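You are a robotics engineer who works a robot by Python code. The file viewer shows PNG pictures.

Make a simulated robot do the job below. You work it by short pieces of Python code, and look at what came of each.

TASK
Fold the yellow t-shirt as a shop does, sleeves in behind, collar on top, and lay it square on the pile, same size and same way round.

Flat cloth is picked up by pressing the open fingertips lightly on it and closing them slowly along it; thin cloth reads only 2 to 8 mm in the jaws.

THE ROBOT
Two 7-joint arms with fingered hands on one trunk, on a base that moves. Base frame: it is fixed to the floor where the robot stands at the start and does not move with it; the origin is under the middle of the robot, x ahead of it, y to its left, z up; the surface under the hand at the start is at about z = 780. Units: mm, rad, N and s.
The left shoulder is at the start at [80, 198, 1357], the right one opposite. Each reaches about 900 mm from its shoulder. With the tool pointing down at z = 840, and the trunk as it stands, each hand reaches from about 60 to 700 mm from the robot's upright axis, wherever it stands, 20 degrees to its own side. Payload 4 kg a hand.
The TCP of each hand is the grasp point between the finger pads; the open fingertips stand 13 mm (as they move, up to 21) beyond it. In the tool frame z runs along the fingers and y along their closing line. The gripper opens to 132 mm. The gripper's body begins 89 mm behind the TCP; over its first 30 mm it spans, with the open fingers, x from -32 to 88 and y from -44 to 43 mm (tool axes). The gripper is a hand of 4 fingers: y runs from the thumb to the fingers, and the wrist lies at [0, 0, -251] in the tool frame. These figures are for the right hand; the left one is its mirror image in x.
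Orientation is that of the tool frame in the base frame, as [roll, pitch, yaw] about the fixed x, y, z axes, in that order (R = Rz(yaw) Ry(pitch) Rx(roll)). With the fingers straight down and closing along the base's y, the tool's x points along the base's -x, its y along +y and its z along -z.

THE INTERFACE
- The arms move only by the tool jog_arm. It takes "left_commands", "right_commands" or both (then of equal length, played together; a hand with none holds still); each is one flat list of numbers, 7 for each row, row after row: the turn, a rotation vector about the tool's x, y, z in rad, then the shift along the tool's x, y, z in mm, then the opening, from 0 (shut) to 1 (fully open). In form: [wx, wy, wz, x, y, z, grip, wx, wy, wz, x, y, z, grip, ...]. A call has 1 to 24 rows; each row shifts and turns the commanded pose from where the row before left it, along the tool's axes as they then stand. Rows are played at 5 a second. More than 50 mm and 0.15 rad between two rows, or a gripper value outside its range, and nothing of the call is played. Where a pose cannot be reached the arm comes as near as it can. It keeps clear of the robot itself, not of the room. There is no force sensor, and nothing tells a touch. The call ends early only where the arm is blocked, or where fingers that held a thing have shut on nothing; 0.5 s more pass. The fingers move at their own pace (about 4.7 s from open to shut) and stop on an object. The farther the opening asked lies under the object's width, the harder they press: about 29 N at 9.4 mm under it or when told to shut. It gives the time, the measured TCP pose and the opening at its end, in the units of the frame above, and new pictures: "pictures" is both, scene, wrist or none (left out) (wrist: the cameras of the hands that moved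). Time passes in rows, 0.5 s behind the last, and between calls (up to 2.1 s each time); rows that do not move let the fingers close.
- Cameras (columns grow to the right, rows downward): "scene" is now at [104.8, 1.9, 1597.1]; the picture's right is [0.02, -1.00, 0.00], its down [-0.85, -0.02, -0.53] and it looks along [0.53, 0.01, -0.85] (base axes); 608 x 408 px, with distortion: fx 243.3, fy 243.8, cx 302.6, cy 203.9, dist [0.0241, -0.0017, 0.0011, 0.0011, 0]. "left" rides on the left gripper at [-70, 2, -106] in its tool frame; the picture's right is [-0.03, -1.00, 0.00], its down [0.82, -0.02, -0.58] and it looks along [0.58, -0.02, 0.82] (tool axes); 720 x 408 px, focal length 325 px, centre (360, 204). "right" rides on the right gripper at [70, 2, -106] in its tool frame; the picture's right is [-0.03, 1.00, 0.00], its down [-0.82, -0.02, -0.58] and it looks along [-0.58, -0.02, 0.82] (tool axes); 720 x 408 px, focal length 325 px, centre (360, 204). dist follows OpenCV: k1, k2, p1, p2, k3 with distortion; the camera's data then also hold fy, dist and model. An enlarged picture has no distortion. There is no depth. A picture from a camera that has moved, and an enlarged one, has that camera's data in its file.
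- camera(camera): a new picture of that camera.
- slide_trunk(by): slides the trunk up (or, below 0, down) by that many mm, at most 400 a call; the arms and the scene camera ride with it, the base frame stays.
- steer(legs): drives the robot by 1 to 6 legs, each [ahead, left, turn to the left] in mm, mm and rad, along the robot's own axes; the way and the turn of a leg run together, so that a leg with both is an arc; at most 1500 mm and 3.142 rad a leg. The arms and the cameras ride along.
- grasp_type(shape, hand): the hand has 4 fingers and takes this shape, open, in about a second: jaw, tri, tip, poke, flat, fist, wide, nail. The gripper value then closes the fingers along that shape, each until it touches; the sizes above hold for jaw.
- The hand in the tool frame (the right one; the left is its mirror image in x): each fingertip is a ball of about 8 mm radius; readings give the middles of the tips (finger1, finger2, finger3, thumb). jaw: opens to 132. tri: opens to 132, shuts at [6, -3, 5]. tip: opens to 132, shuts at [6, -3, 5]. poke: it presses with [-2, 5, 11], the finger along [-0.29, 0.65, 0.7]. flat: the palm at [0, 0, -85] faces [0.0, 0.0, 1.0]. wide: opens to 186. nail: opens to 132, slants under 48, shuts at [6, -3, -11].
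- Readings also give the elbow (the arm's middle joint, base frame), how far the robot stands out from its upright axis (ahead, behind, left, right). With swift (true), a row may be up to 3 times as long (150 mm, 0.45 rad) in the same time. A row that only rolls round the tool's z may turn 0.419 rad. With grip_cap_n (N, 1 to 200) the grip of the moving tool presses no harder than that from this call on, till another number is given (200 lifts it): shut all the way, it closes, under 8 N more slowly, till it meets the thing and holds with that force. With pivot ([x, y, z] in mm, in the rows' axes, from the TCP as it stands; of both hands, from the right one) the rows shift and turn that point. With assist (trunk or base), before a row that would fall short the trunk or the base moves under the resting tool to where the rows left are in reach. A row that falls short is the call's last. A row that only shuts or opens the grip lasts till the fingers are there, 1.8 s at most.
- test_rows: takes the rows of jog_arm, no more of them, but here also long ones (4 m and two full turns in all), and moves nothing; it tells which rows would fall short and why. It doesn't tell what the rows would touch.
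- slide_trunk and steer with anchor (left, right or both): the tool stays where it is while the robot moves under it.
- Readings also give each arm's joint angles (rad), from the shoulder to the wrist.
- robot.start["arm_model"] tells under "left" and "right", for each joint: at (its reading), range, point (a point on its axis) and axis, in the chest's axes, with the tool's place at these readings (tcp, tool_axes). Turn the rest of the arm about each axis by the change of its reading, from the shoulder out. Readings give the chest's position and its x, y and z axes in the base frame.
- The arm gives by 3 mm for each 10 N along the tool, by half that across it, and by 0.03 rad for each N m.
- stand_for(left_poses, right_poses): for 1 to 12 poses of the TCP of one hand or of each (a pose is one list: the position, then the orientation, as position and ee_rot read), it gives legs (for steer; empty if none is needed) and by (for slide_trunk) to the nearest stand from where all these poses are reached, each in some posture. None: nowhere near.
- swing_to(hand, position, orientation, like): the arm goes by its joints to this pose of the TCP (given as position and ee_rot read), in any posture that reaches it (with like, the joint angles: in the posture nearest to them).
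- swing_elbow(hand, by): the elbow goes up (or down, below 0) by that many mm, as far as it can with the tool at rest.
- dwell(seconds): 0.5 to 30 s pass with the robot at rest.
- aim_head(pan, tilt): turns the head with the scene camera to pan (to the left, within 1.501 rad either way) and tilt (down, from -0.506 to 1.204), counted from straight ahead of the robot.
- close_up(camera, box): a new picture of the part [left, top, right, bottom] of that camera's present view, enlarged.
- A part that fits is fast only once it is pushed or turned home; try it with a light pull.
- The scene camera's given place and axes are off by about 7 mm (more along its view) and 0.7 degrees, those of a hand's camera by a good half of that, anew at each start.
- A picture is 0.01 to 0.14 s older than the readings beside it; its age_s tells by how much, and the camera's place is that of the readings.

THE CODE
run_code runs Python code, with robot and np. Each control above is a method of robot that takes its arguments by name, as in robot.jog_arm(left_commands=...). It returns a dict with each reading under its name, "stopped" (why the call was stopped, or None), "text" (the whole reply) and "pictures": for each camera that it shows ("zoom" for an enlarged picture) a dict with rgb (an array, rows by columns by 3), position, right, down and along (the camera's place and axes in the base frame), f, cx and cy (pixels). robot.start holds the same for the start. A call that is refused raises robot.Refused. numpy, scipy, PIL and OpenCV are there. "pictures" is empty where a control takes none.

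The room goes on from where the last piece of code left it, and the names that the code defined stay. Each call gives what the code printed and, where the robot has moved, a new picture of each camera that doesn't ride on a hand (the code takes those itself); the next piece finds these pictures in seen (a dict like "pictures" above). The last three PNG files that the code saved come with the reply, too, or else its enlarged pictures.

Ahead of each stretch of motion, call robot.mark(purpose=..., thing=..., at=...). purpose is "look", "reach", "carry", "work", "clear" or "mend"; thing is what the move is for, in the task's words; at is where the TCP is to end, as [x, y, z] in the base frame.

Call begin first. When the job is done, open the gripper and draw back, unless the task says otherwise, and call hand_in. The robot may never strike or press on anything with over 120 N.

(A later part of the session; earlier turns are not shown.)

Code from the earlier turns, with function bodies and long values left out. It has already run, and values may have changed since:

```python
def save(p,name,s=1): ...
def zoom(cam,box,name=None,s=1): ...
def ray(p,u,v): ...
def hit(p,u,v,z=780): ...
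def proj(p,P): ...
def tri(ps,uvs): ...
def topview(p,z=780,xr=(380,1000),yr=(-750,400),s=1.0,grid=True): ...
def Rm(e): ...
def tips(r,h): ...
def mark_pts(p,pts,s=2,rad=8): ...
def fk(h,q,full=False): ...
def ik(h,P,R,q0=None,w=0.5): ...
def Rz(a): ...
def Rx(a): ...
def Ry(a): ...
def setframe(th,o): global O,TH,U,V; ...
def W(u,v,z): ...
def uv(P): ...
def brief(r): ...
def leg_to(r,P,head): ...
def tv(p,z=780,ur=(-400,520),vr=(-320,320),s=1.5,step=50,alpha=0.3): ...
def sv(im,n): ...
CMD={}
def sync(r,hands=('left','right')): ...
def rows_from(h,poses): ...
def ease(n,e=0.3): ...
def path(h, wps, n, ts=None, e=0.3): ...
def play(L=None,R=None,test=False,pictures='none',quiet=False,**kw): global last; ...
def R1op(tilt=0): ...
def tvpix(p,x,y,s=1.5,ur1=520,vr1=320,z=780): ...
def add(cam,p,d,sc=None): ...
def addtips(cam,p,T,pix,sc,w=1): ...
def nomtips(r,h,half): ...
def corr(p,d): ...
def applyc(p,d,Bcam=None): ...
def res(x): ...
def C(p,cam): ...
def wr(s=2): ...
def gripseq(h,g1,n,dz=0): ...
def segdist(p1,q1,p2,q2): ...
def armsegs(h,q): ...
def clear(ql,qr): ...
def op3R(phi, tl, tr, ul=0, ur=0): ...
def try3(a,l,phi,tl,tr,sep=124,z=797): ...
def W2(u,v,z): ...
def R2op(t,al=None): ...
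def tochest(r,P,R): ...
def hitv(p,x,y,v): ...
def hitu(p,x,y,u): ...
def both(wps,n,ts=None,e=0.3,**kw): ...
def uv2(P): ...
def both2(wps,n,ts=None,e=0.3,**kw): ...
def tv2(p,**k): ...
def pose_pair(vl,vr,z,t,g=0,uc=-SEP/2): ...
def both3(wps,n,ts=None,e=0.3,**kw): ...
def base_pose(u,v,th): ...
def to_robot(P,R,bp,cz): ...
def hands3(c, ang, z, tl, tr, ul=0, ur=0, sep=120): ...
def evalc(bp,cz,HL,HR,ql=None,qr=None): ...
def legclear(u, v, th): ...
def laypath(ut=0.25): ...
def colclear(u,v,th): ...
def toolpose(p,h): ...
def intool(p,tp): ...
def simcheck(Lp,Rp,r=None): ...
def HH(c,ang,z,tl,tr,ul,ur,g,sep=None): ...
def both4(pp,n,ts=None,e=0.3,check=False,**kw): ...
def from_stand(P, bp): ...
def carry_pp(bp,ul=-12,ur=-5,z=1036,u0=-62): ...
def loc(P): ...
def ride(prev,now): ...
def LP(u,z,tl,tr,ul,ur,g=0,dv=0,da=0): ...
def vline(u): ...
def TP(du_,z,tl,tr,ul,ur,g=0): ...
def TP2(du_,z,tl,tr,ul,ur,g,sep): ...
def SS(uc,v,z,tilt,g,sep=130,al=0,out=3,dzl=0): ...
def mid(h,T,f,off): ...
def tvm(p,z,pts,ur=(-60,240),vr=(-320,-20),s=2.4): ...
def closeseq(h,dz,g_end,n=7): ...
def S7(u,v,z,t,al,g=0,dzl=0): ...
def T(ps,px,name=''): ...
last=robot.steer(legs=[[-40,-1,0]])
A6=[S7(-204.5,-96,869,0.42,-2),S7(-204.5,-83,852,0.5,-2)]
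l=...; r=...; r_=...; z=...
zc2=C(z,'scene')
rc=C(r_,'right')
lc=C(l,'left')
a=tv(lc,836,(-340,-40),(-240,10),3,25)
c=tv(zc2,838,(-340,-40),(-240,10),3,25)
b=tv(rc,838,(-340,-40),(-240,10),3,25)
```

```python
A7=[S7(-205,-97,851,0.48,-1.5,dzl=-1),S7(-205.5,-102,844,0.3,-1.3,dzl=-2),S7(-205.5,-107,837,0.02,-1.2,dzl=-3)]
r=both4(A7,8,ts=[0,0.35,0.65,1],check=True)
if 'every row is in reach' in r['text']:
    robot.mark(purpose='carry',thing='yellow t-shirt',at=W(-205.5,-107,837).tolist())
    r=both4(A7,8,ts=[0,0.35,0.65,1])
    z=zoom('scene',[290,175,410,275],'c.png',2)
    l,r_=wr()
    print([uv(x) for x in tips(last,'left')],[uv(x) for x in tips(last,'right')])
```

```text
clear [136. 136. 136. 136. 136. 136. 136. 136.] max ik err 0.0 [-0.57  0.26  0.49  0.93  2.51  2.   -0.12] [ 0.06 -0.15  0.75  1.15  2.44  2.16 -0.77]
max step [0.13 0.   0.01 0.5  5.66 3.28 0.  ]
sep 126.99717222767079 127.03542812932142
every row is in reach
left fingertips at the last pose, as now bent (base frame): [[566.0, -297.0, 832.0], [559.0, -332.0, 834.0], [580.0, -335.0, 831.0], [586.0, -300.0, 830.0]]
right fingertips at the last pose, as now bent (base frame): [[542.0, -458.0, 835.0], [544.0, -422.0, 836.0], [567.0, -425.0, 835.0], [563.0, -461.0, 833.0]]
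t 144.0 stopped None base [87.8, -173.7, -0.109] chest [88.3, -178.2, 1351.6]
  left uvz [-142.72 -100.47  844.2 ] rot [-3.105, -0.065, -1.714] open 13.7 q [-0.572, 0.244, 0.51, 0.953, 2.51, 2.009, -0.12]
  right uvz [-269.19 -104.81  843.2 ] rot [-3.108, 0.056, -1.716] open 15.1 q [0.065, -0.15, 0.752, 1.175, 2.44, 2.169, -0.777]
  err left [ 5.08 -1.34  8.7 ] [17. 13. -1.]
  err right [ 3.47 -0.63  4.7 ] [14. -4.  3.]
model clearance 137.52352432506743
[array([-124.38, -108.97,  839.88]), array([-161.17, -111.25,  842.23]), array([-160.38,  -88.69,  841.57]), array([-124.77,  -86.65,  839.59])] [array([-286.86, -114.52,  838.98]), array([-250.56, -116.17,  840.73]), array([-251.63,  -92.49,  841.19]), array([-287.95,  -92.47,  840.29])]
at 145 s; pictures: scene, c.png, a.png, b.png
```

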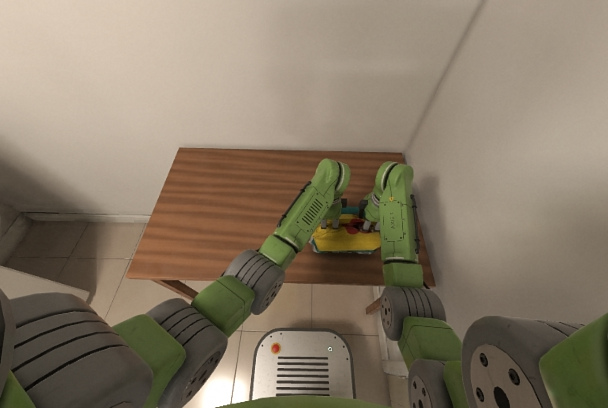

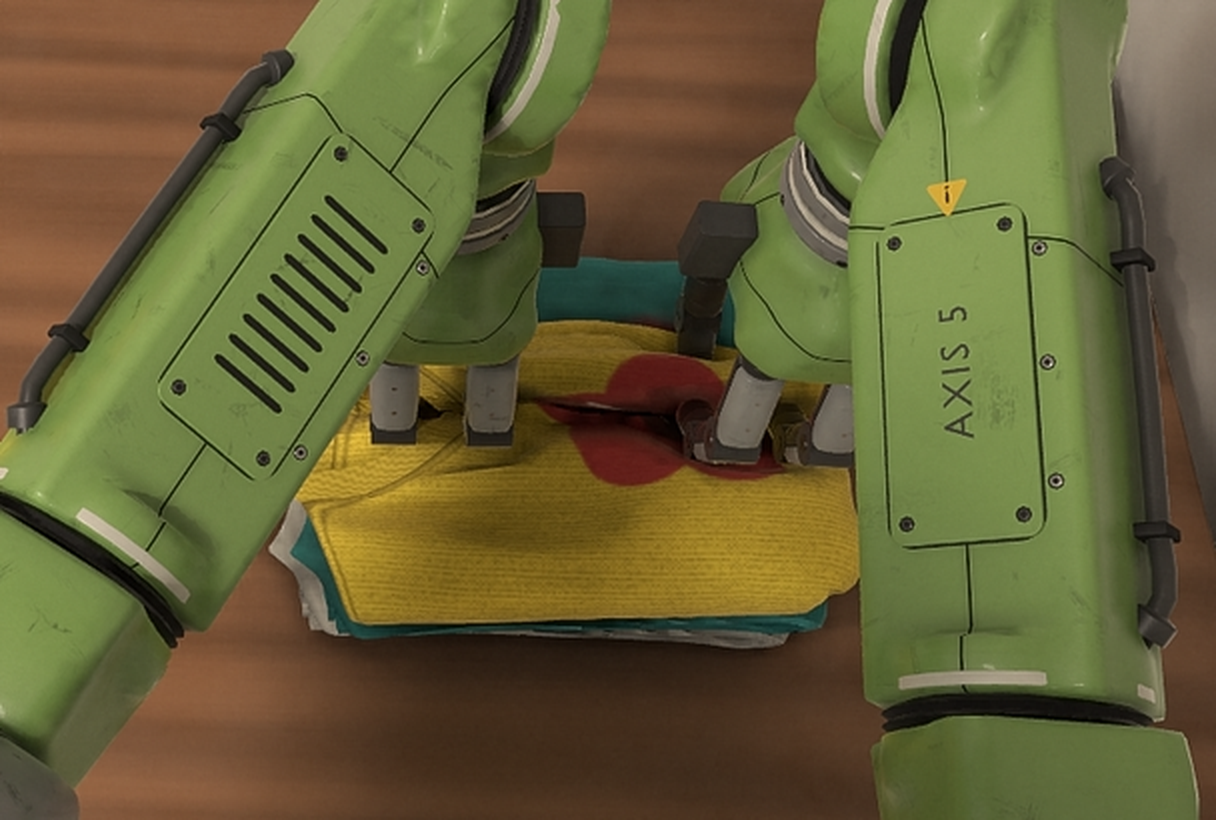

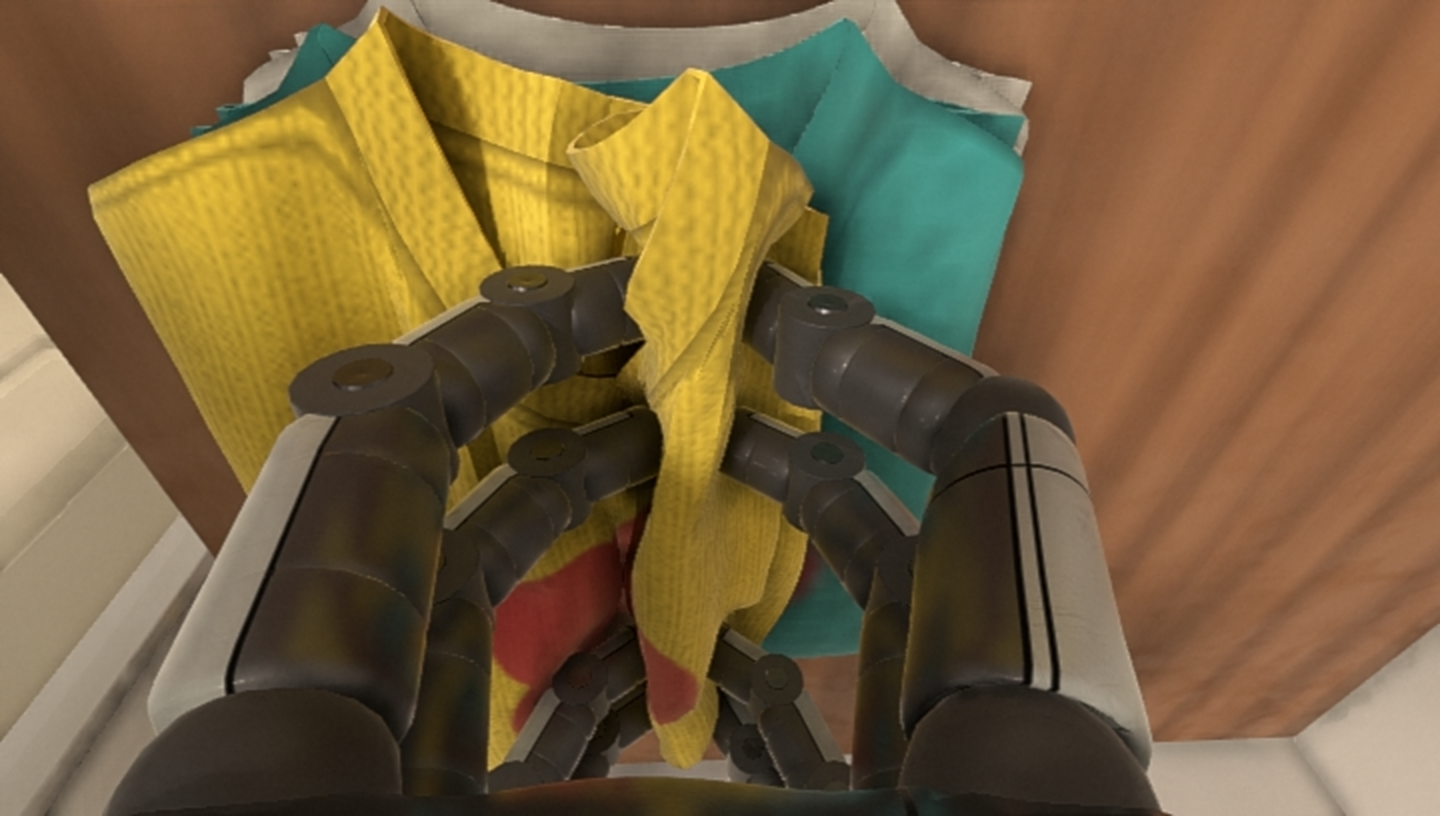

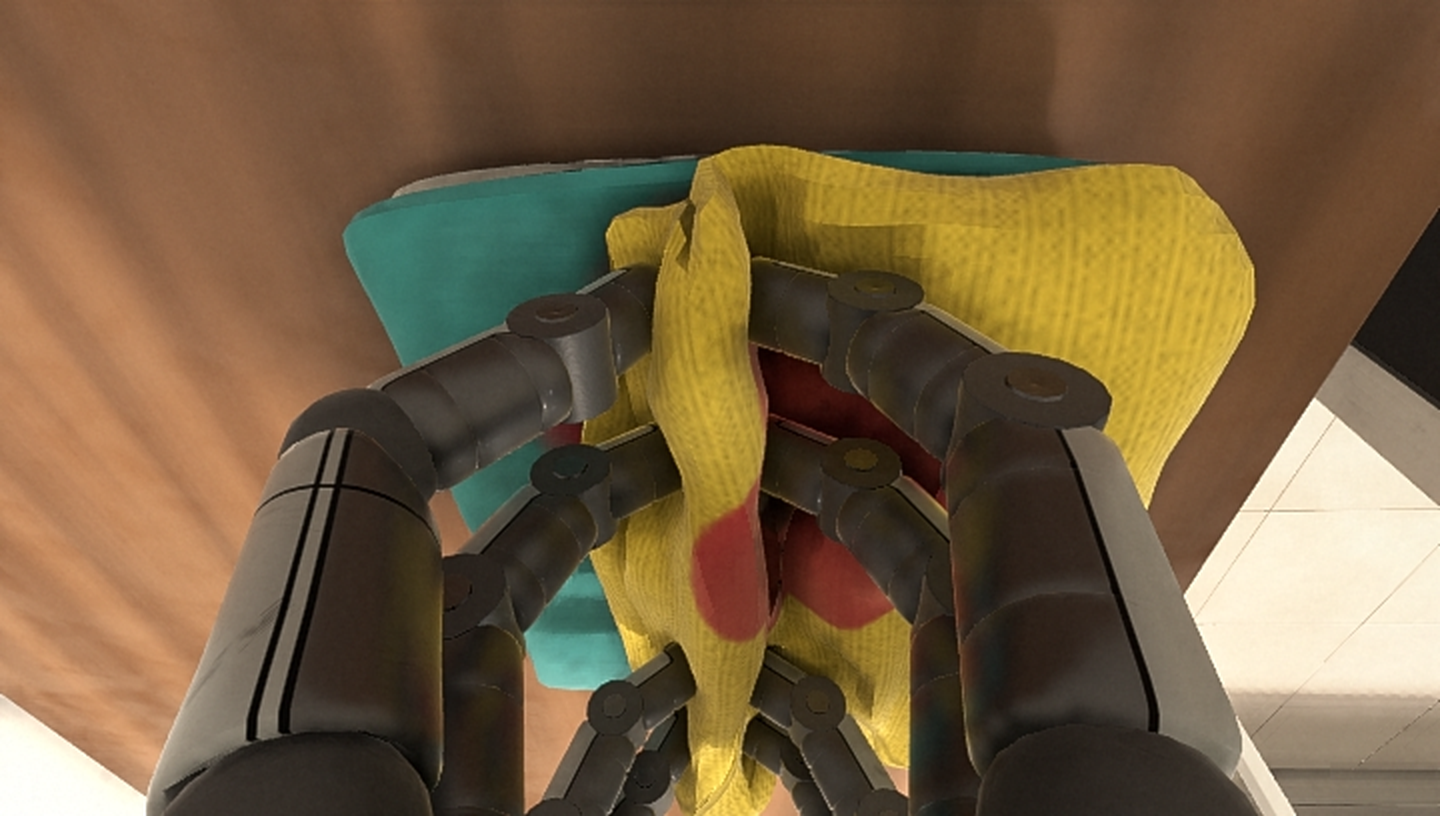

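```python
A8=[S7(-206,-103,841.3,0.0,-1.7,g=0.11,dzl=0.5),S7(-206,-81.5,839.5,-0.06,-1.7,g=0.39,dzl=0.5)]
r=both4(A8,11,ts=[0,2/11,1],e=0.01,check=True)
if 'every row is in reach' in r['text']:
    robot.mark(purpose='work',thing='yellow t-shirt',at=W(-206,-81.5,839.5).tolist())
    r=both4(A8,11,ts=[0,2/11,1],e=0.01)
    z=zoom('scene',[290,175,410,275],'c.png',2)
    l,r_=wr()
    print([uv(x) for x in tips(last,'left')],[uv(x) for x in tips(last,'right')])
```

```text
clear [136. 136. 136. 136. 136. 136. 136. 136. 136. 136. 136.] max ik err 0.0 [-0.53  0.46  0.4   0.75  2.56  1.99 -0.16] [ 0.06  0.03  0.7   0.98  2.41  2.22 -0.79]
max step [0.01 0.   0.   0.46 2.88 3.86 0.39]
sep 126.9943679798063 127.04212081266368
every row is in reach
left fingertips at the last pose, as now bent (base frame): [[589.0, -300.0, 836.0], [583.0, -336.0, 838.0], [605.0, -339.0, 836.0], [611.0, -304.0, 834.0]]
right fingertips at the last pose, as now bent (base frame): [[564.0, -461.0, 835.0], [568.0, -425.0, 836.0], [589.0, -429.0, 836.0], [586.0, -464.0, 834.0]]
t 148.1 stopped None base [87.6, -173.7, -0.109] chest [88.8, -179.5, 1351.5]
  left uvz [-142.52  -79.13  840.3 ] rot [3.077, -0.054, -1.714] open 52.1 q [-0.529, 0.45, 0.401, 0.754, 2.555, 2.005, -0.166]
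  right uvz [-270.54  -82.98  839.3 ] rot [3.079, 0.054, -1.728] open 52.7 q [0.061, 0.03, 0.7, 0.986, 2.403, 2.224, -0.799]
  err left [ 0.48 -0.06  0.55] [-4.  2. -5.]
  err right [ 0.27 -1.11  0.05] [-2. -2.  2.]
model clearance 138.2002478472946
[array([-123.88, -112.89,  836.63]), array([-159.63, -117.87,  838.44]), array([-161.71,  -46.05,  833.81]), array([-124.44,  -46.04,  832.05])] [array([-287.31, -119.23,  835.75]), array([-251.1 , -120.36,  837.65]), array([-253.43,  -49.66,  832.82]), array([-289.05,  -50.15,  830.34])]
at 148 s; pictures: scene, c.png, a.png, b.png
```

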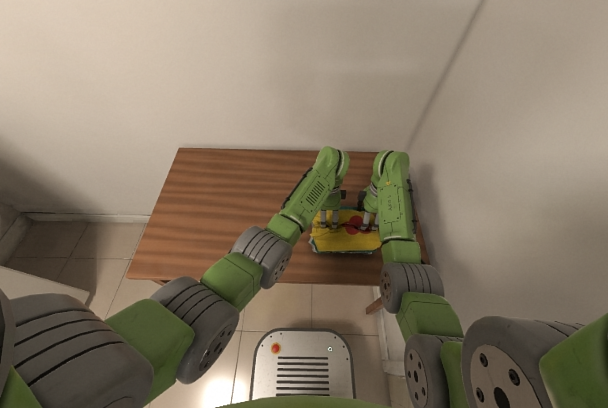

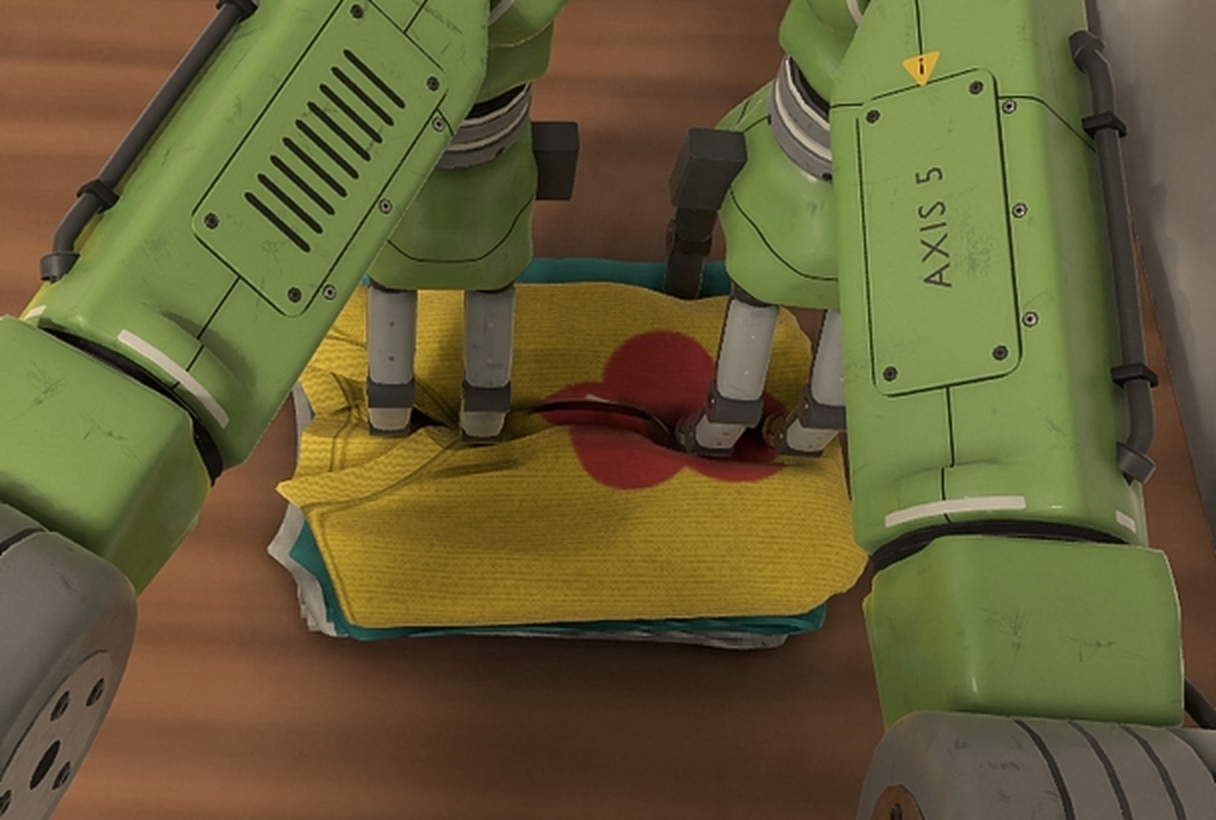

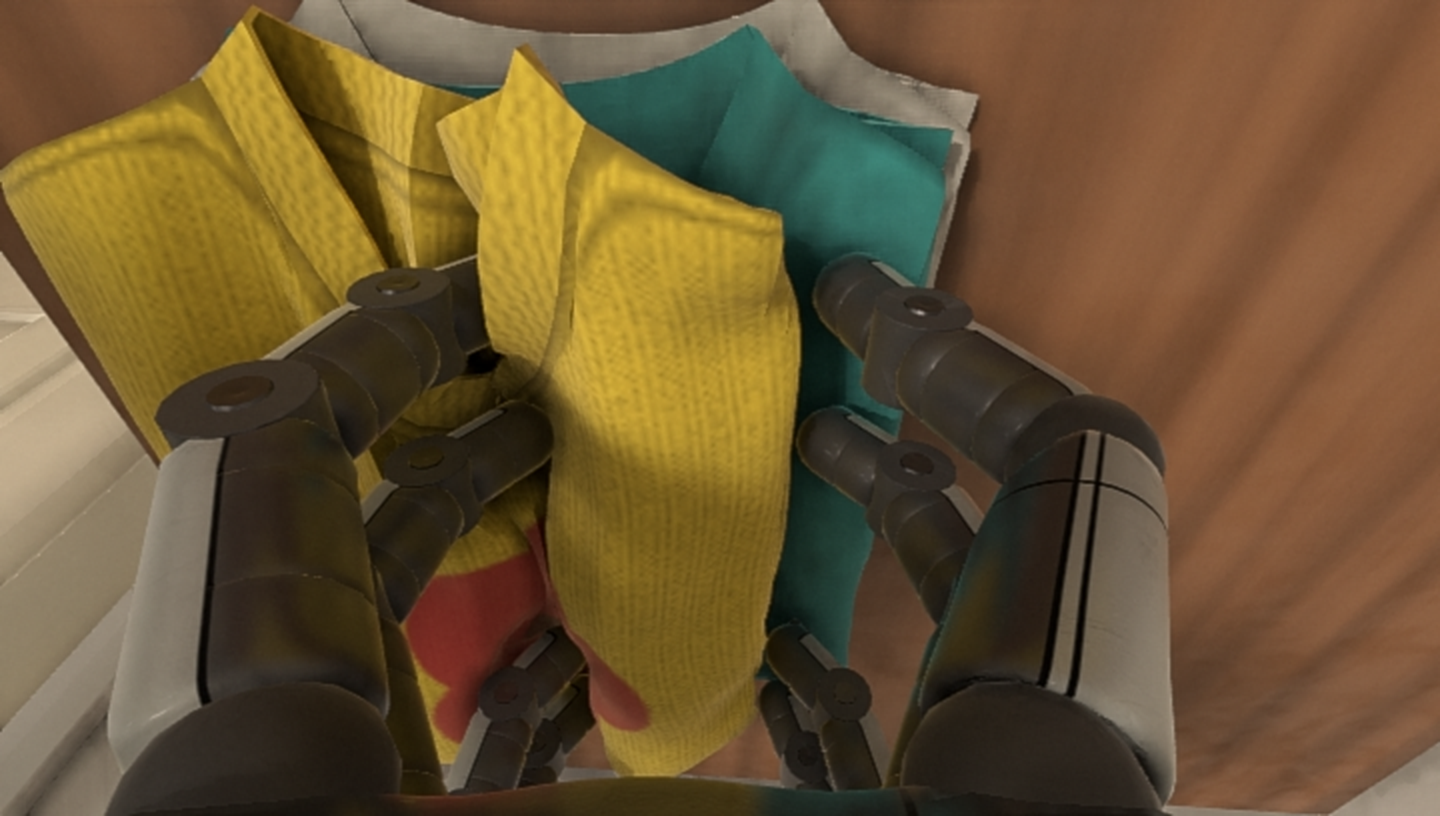

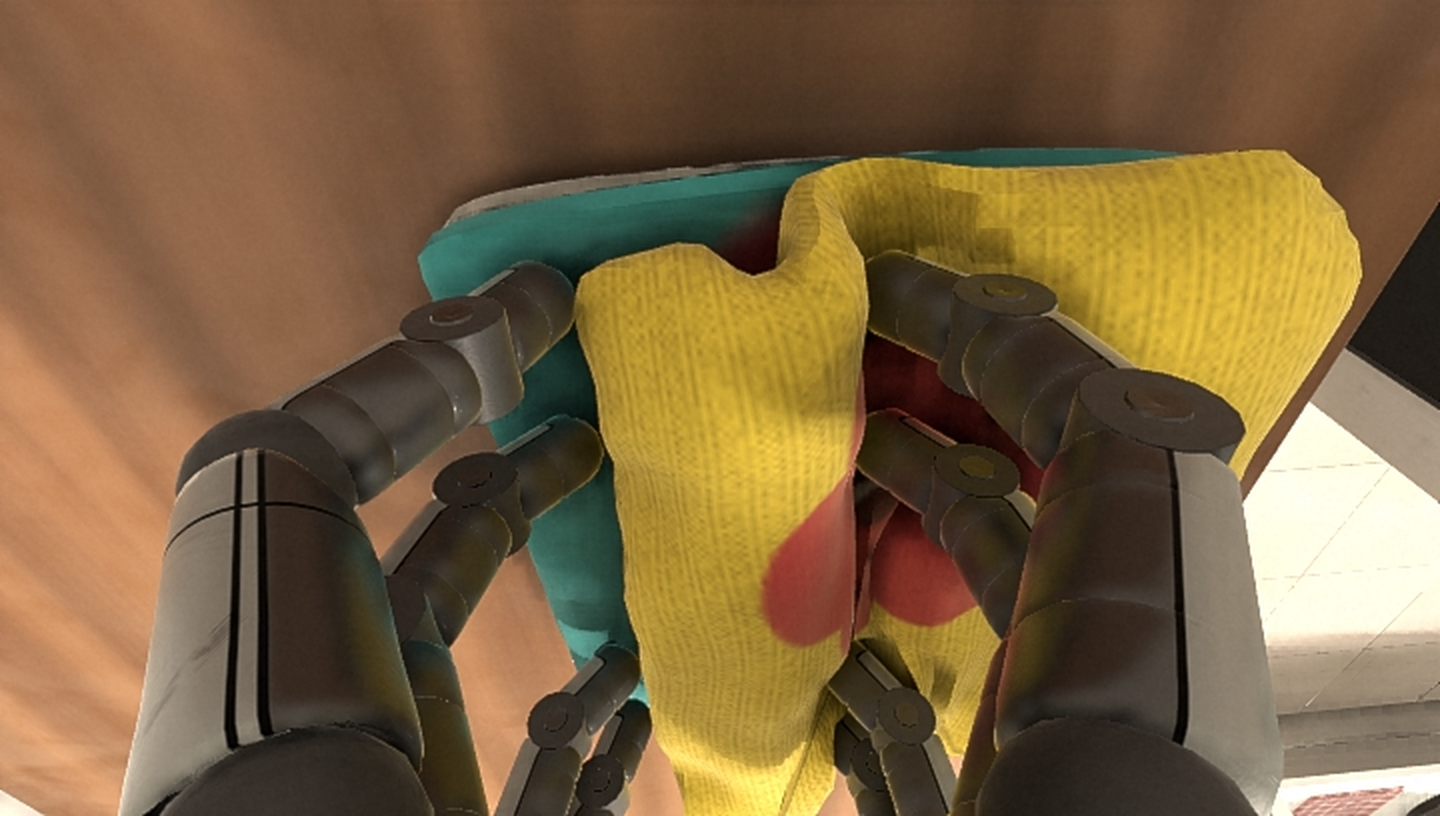

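```python
zc2=C(z,'scene'); rc=C(r_,'right'); lc=C(l,'left')
T([zc2,rc,lc],[(665,331),(762,588),(650,722)],'petal tip')
T([zc2,rc],[(603,384),(845,645)],'notch')
T([zc2,lc],[(277,487),(253,8)],'near collar tip')
T([zc2,lc],[(357,625),(0,178)],'near shoulder')
T([zc2,rc],[(866,552),(1285,152)],'fold corner')
T([zc2,rc],[(785,312),(582,277)],'far corner')
print('far collar tip',[uv(hit(lc,522/2,45/2,zz)).round() for zz in (845,855,865)])
print('far shoulder',[uv(hit(lc,780/2,212/2,zz)).round() for zz in (835,845,855)])
z2=zoom('scene',[315,200,385,250],'c.png',2)
```

```text
petal tip [-237.17  -89.1   864.15] [(np.float64(1.1), np.float64(0.4)), (np.float64(-1.1), np.float64(2.2)), (np.float64(-0.2), np.float64(-1.5))]
notch [-209.44 -110.56  860.12] [(np.float64(-0.6), np.float64(-1.4)), (np.float64(2.0), np.float64(-1.6))]
near collar tip [ -78.13 -147.79  831.18] [(np.float64(-0.2), np.float64(0.0)), (np.float64(0.2), np.float64(0.5))]
near shoulder [-108.07 -207.89  833.79] [(np.float64(-2.9), np.float64(0.6)), (np.float64(4.4), np.float64(6.2))]
fold corner [-312.27 -176.22  844.67] [(np.float64(0.9), np.float64(0.4)), (np.float64(-2.2), np.float64(2.1))]
far corner [-295.8   -60.93  834.42] [(np.float64(-0.3), np.float64(-0.6)), (np.float64(1.3), np.float64(-1.0))]
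far collar tip [array([ -80., -100.,  845.]), array([-79., -97., 855.]), array([-77., -94., 865.])]
far shoulder [array([-108.,  -62.,  835.]), array([-104.,  -62.,  845.]), array([-100.,  -62.,  855.])]
at 148 s; pictures: c.png
```

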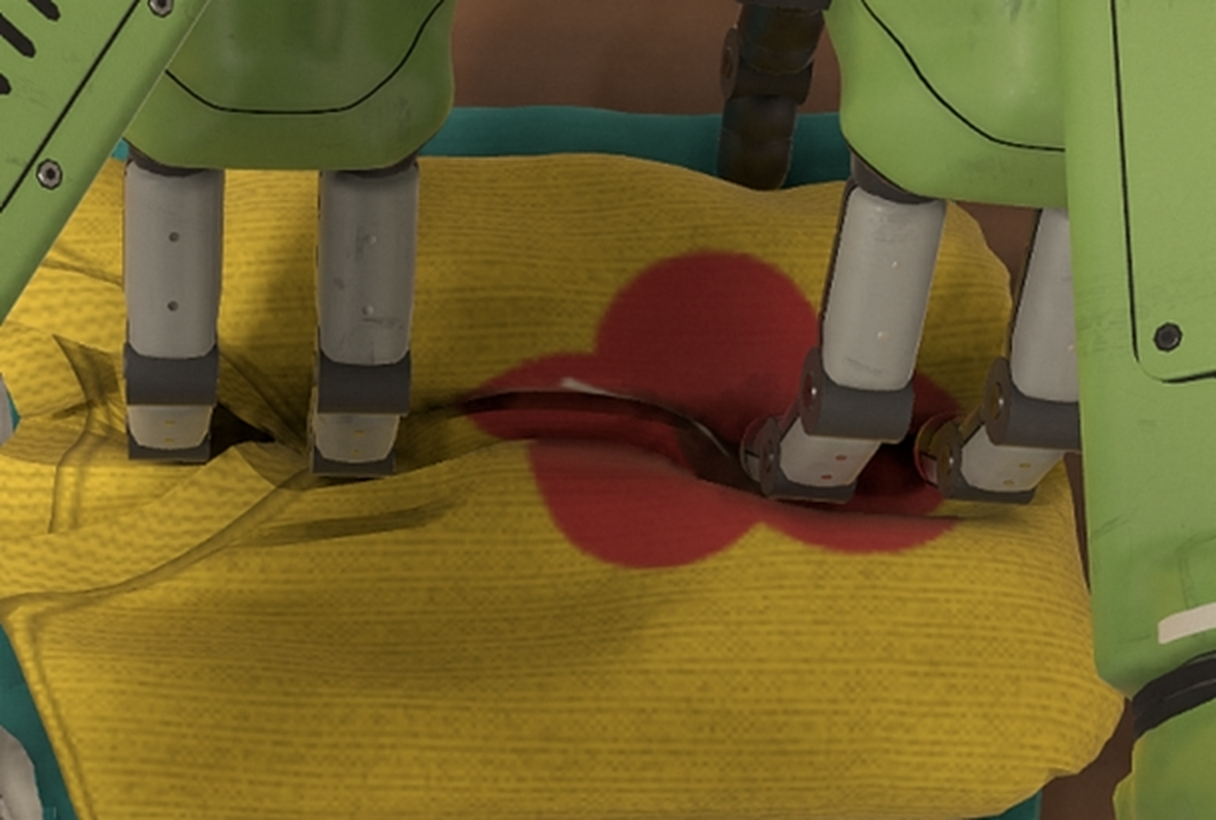

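```python
A9=[S7(-206,-74,849,0.0,-1.5,g=0.42),S7(-206,-58,851,0.05,-1,g=0.45),S7(-206,-40,848,0.1,-0.5,g=0.45)]
r=both4(A9,8,e=0.2,check=True)
if 'every row is in reach' in r['text']:
    robot.mark(purpose='work',thing='yellow t-shirt',at=W(-206,-40,848).tolist())
    r=both4(A9,8,e=0.2)
    z=zoom('scene',[290,175,410,275],'c.png',2)
    l,r_=wr()
    print([uv(x) for x in tips(last,'left')],[uv(x) for x in tips(last,'right')])
```

```text
clear [136. 136. 136. 136. 136. 136. 136. 136.] max ik err 0.0 [-0.53  0.45  0.38  0.81  2.56  1.84 -0.08] [ 0.06  0.06  0.64  1.05  2.52  2.03 -0.71]
max step [0.03 0.   0.   0.42 7.21 5.66 0.45]
sep 126.99975149483238 127.00065084933225
every row is in reach
left fingertips at the last pose, as now bent (base frame): [[605.0, -302.0, 838.0], [597.0, -337.0, 840.0], [667.0, -347.0, 847.0], [671.0, -310.0, 845.0]]
right fingertips at the last pose, as now bent (base frame): [[583.0, -463.0, 838.0], [585.0, -427.0, 840.0], [655.0, -437.0, 846.0], [651.0, -472.0, 845.0]]
t 150.3 stopped None base [87.6, -173.7, -0.109] chest [88.9, -179.4, 1351.5]
  left uvz [-142.27  -39.27  847.8 ] rot [-3.051, -0.049, -1.709] open 58.6 q [-0.529, 0.459, 0.379, 0.798, 2.552, 1.854, -0.082]
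  right uvz [-270.32  -40.09  847.4 ] rot [-3.047, 0.056, -1.7] open 58.8 q [0.059, 0.07, 0.639, 1.042, 2.52, 2.033, -0.71]
  err left [ 0.2   0.21 -0.2 ] [-10.  -3.   3.]
  err right [ 0.36 -0.88 -0.6 ] [-5. -4.  4.]
model clearance 137.48190494296043
[array([-124.51,  -75.87,  838.48]), array([-159.73,  -76.23,  839.02]), array([-160.8 ,   -1.65,  845.79]), array([-124.12,   -1.4 ,  844.47])] [array([-287.02,  -77.31,  837.29]), array([-251.61,  -77.12,  839.87]), array([-253.02,   -3.55,  846.71]), array([-288.61,   -3.58,  845.55])]
at 150 s; pictures: scene, c.png, a.png, b.png
```

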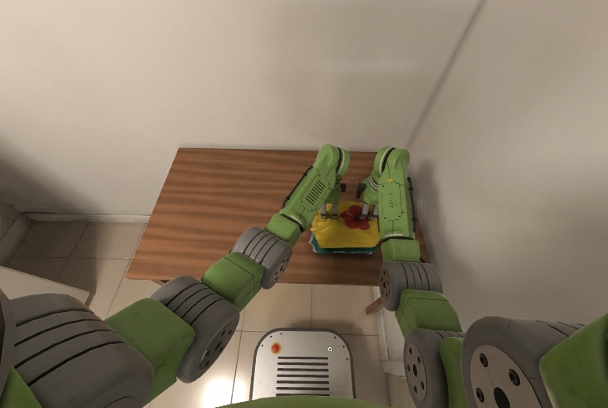

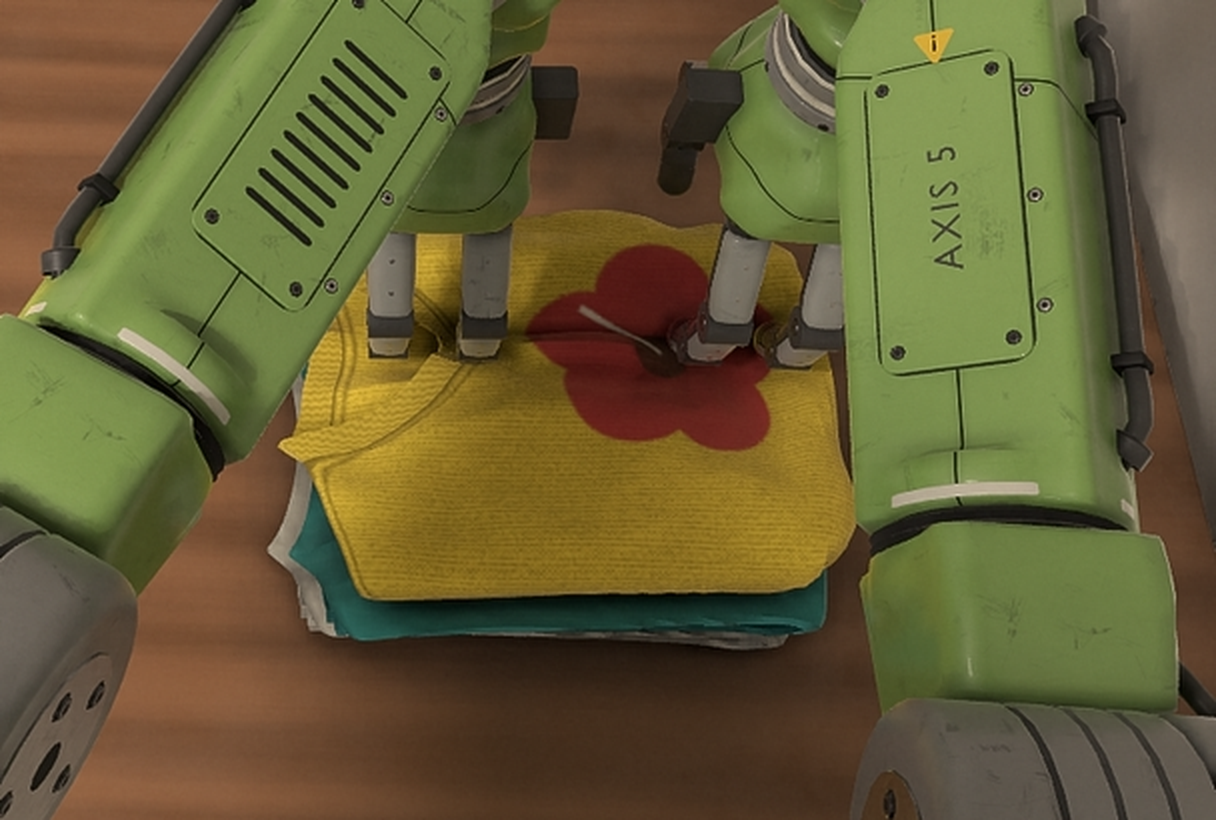

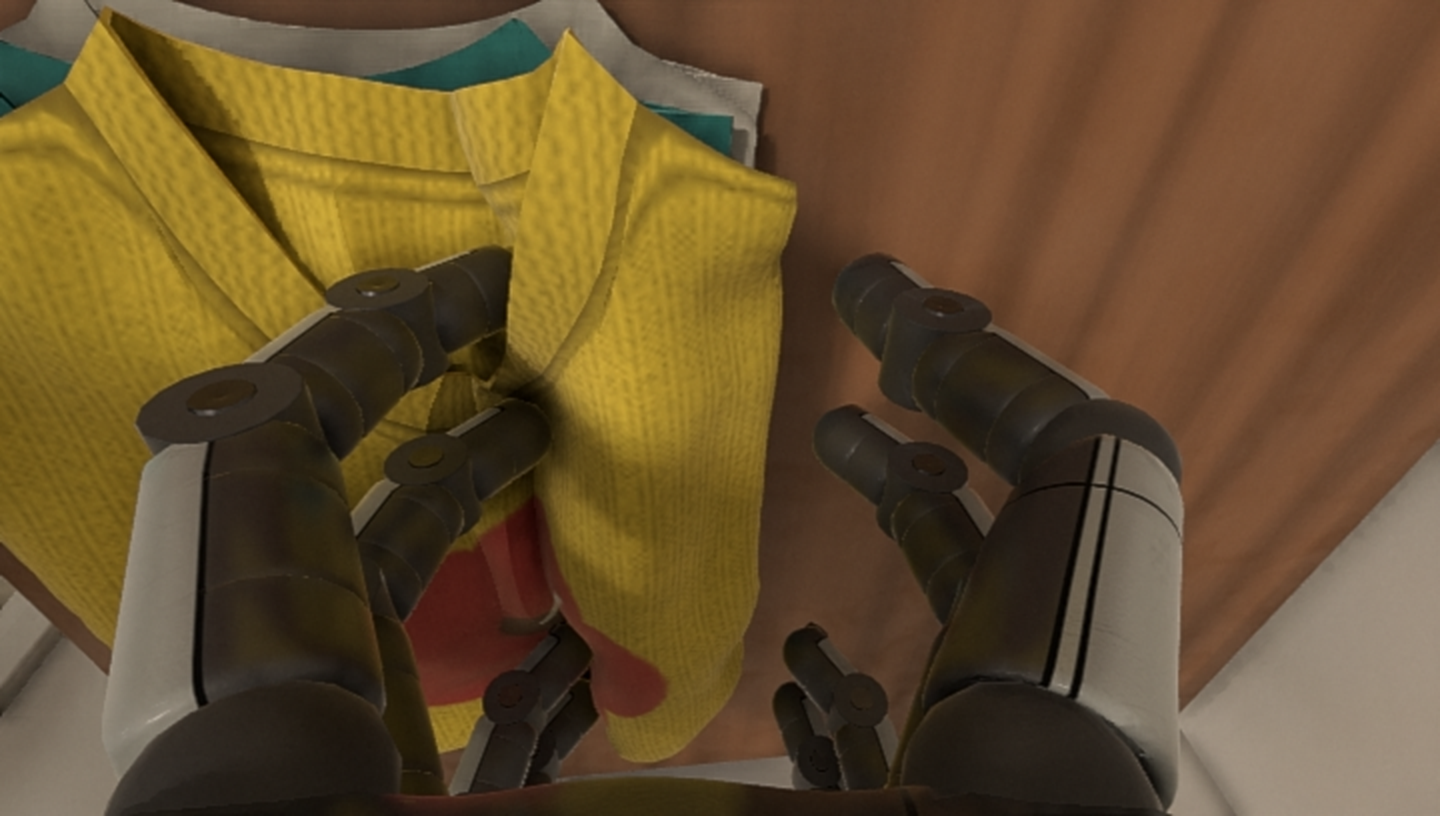

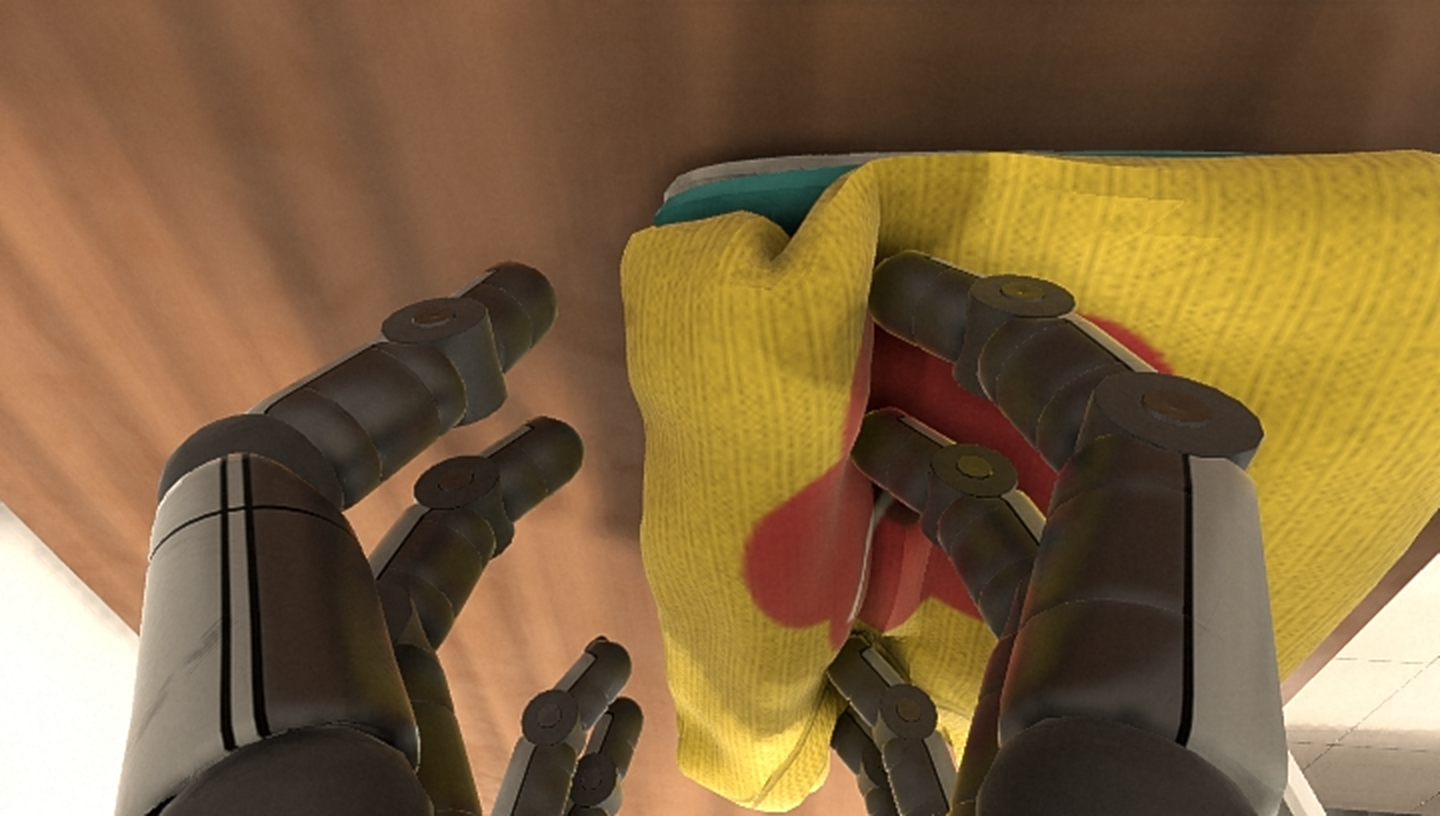

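```python
A10=[S7(-206,-46,847,0.1,-0.5,g=0.55),S7(-206,-52,856,0.1,-0.5,g=0.62),S7(-206,-70,900,0.12,0,g=0.72),S7(-206,-95,950,0.15,0,g=0.85)]
r=both4(A10,12,ts=[0,0.28,0.48,0.74,1],e=0.15,check=True)
if 'every row is in reach' in r['text']:
    robot.mark(purpose='clear',thing='yellow t-shirt',at=W(-206,-95,950).tolist())
    r=both4(A10,12,ts=[0,0.28,0.48,0.74,1],e=0.15)
    z=zoom('scene',[290,175,410,275],'c.png',2)
    l,r_=wr()
```

```text
clear [136. 136. 136. 136. 136. 136. 136. 136. 136. 136. 136. 136.] max ik err 0.0 [-0.6   0.13  0.78  1.07  2.26  2.3  -0.27] [ 0.06 -0.26  1.03  1.28  2.28  2.42 -0.96]
max step [ 0.01  0.    0.    1.03  6.69 19.01  0.85]
sep 126.99889588900822 127.00081431377792
every row is in reach
left fingertips at the last pose, as now bent (base frame): [[547.0, -295.0, 938.0], [542.0, -331.0, 939.0], [616.0, -340.0, 950.0], [620.0, -303.0, 949.0]]
right fingertips at the last pose, as now bent (base frame): [[527.0, -457.0, 938.0], [531.0, -421.0, 940.0], [605.0, -430.0, 951.0], [600.0, -466.0, 949.0]]
t 153.2 stopped None base [87.6, -173.7, -0.109] chest [88.6, -179.4, 1351.4]
  left uvz [-142.38  -94.37  950.2 ] rot [-2.995, -0.052, -1.7] open 111.7 q [-0.6, 0.134, 0.775, 1.073, 2.255, 2.313, -0.278]
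  right uvz [-270.28  -94.    949.5 ] rot [-2.997, 0.054, -1.686] open 110.7 q [0.068, -0.253, 1.016, 1.279, 2.271, 2.436, -0.97]
  err left [0.65 0.04 0.2 ] [-4.  0. -1.]
  err right [ 0.9 -0.9 -0.5] [-6. -2.  1.]
model clearance 137.88652598652718
at 153 s; pictures: scene, c.png, a.png, b.png
```

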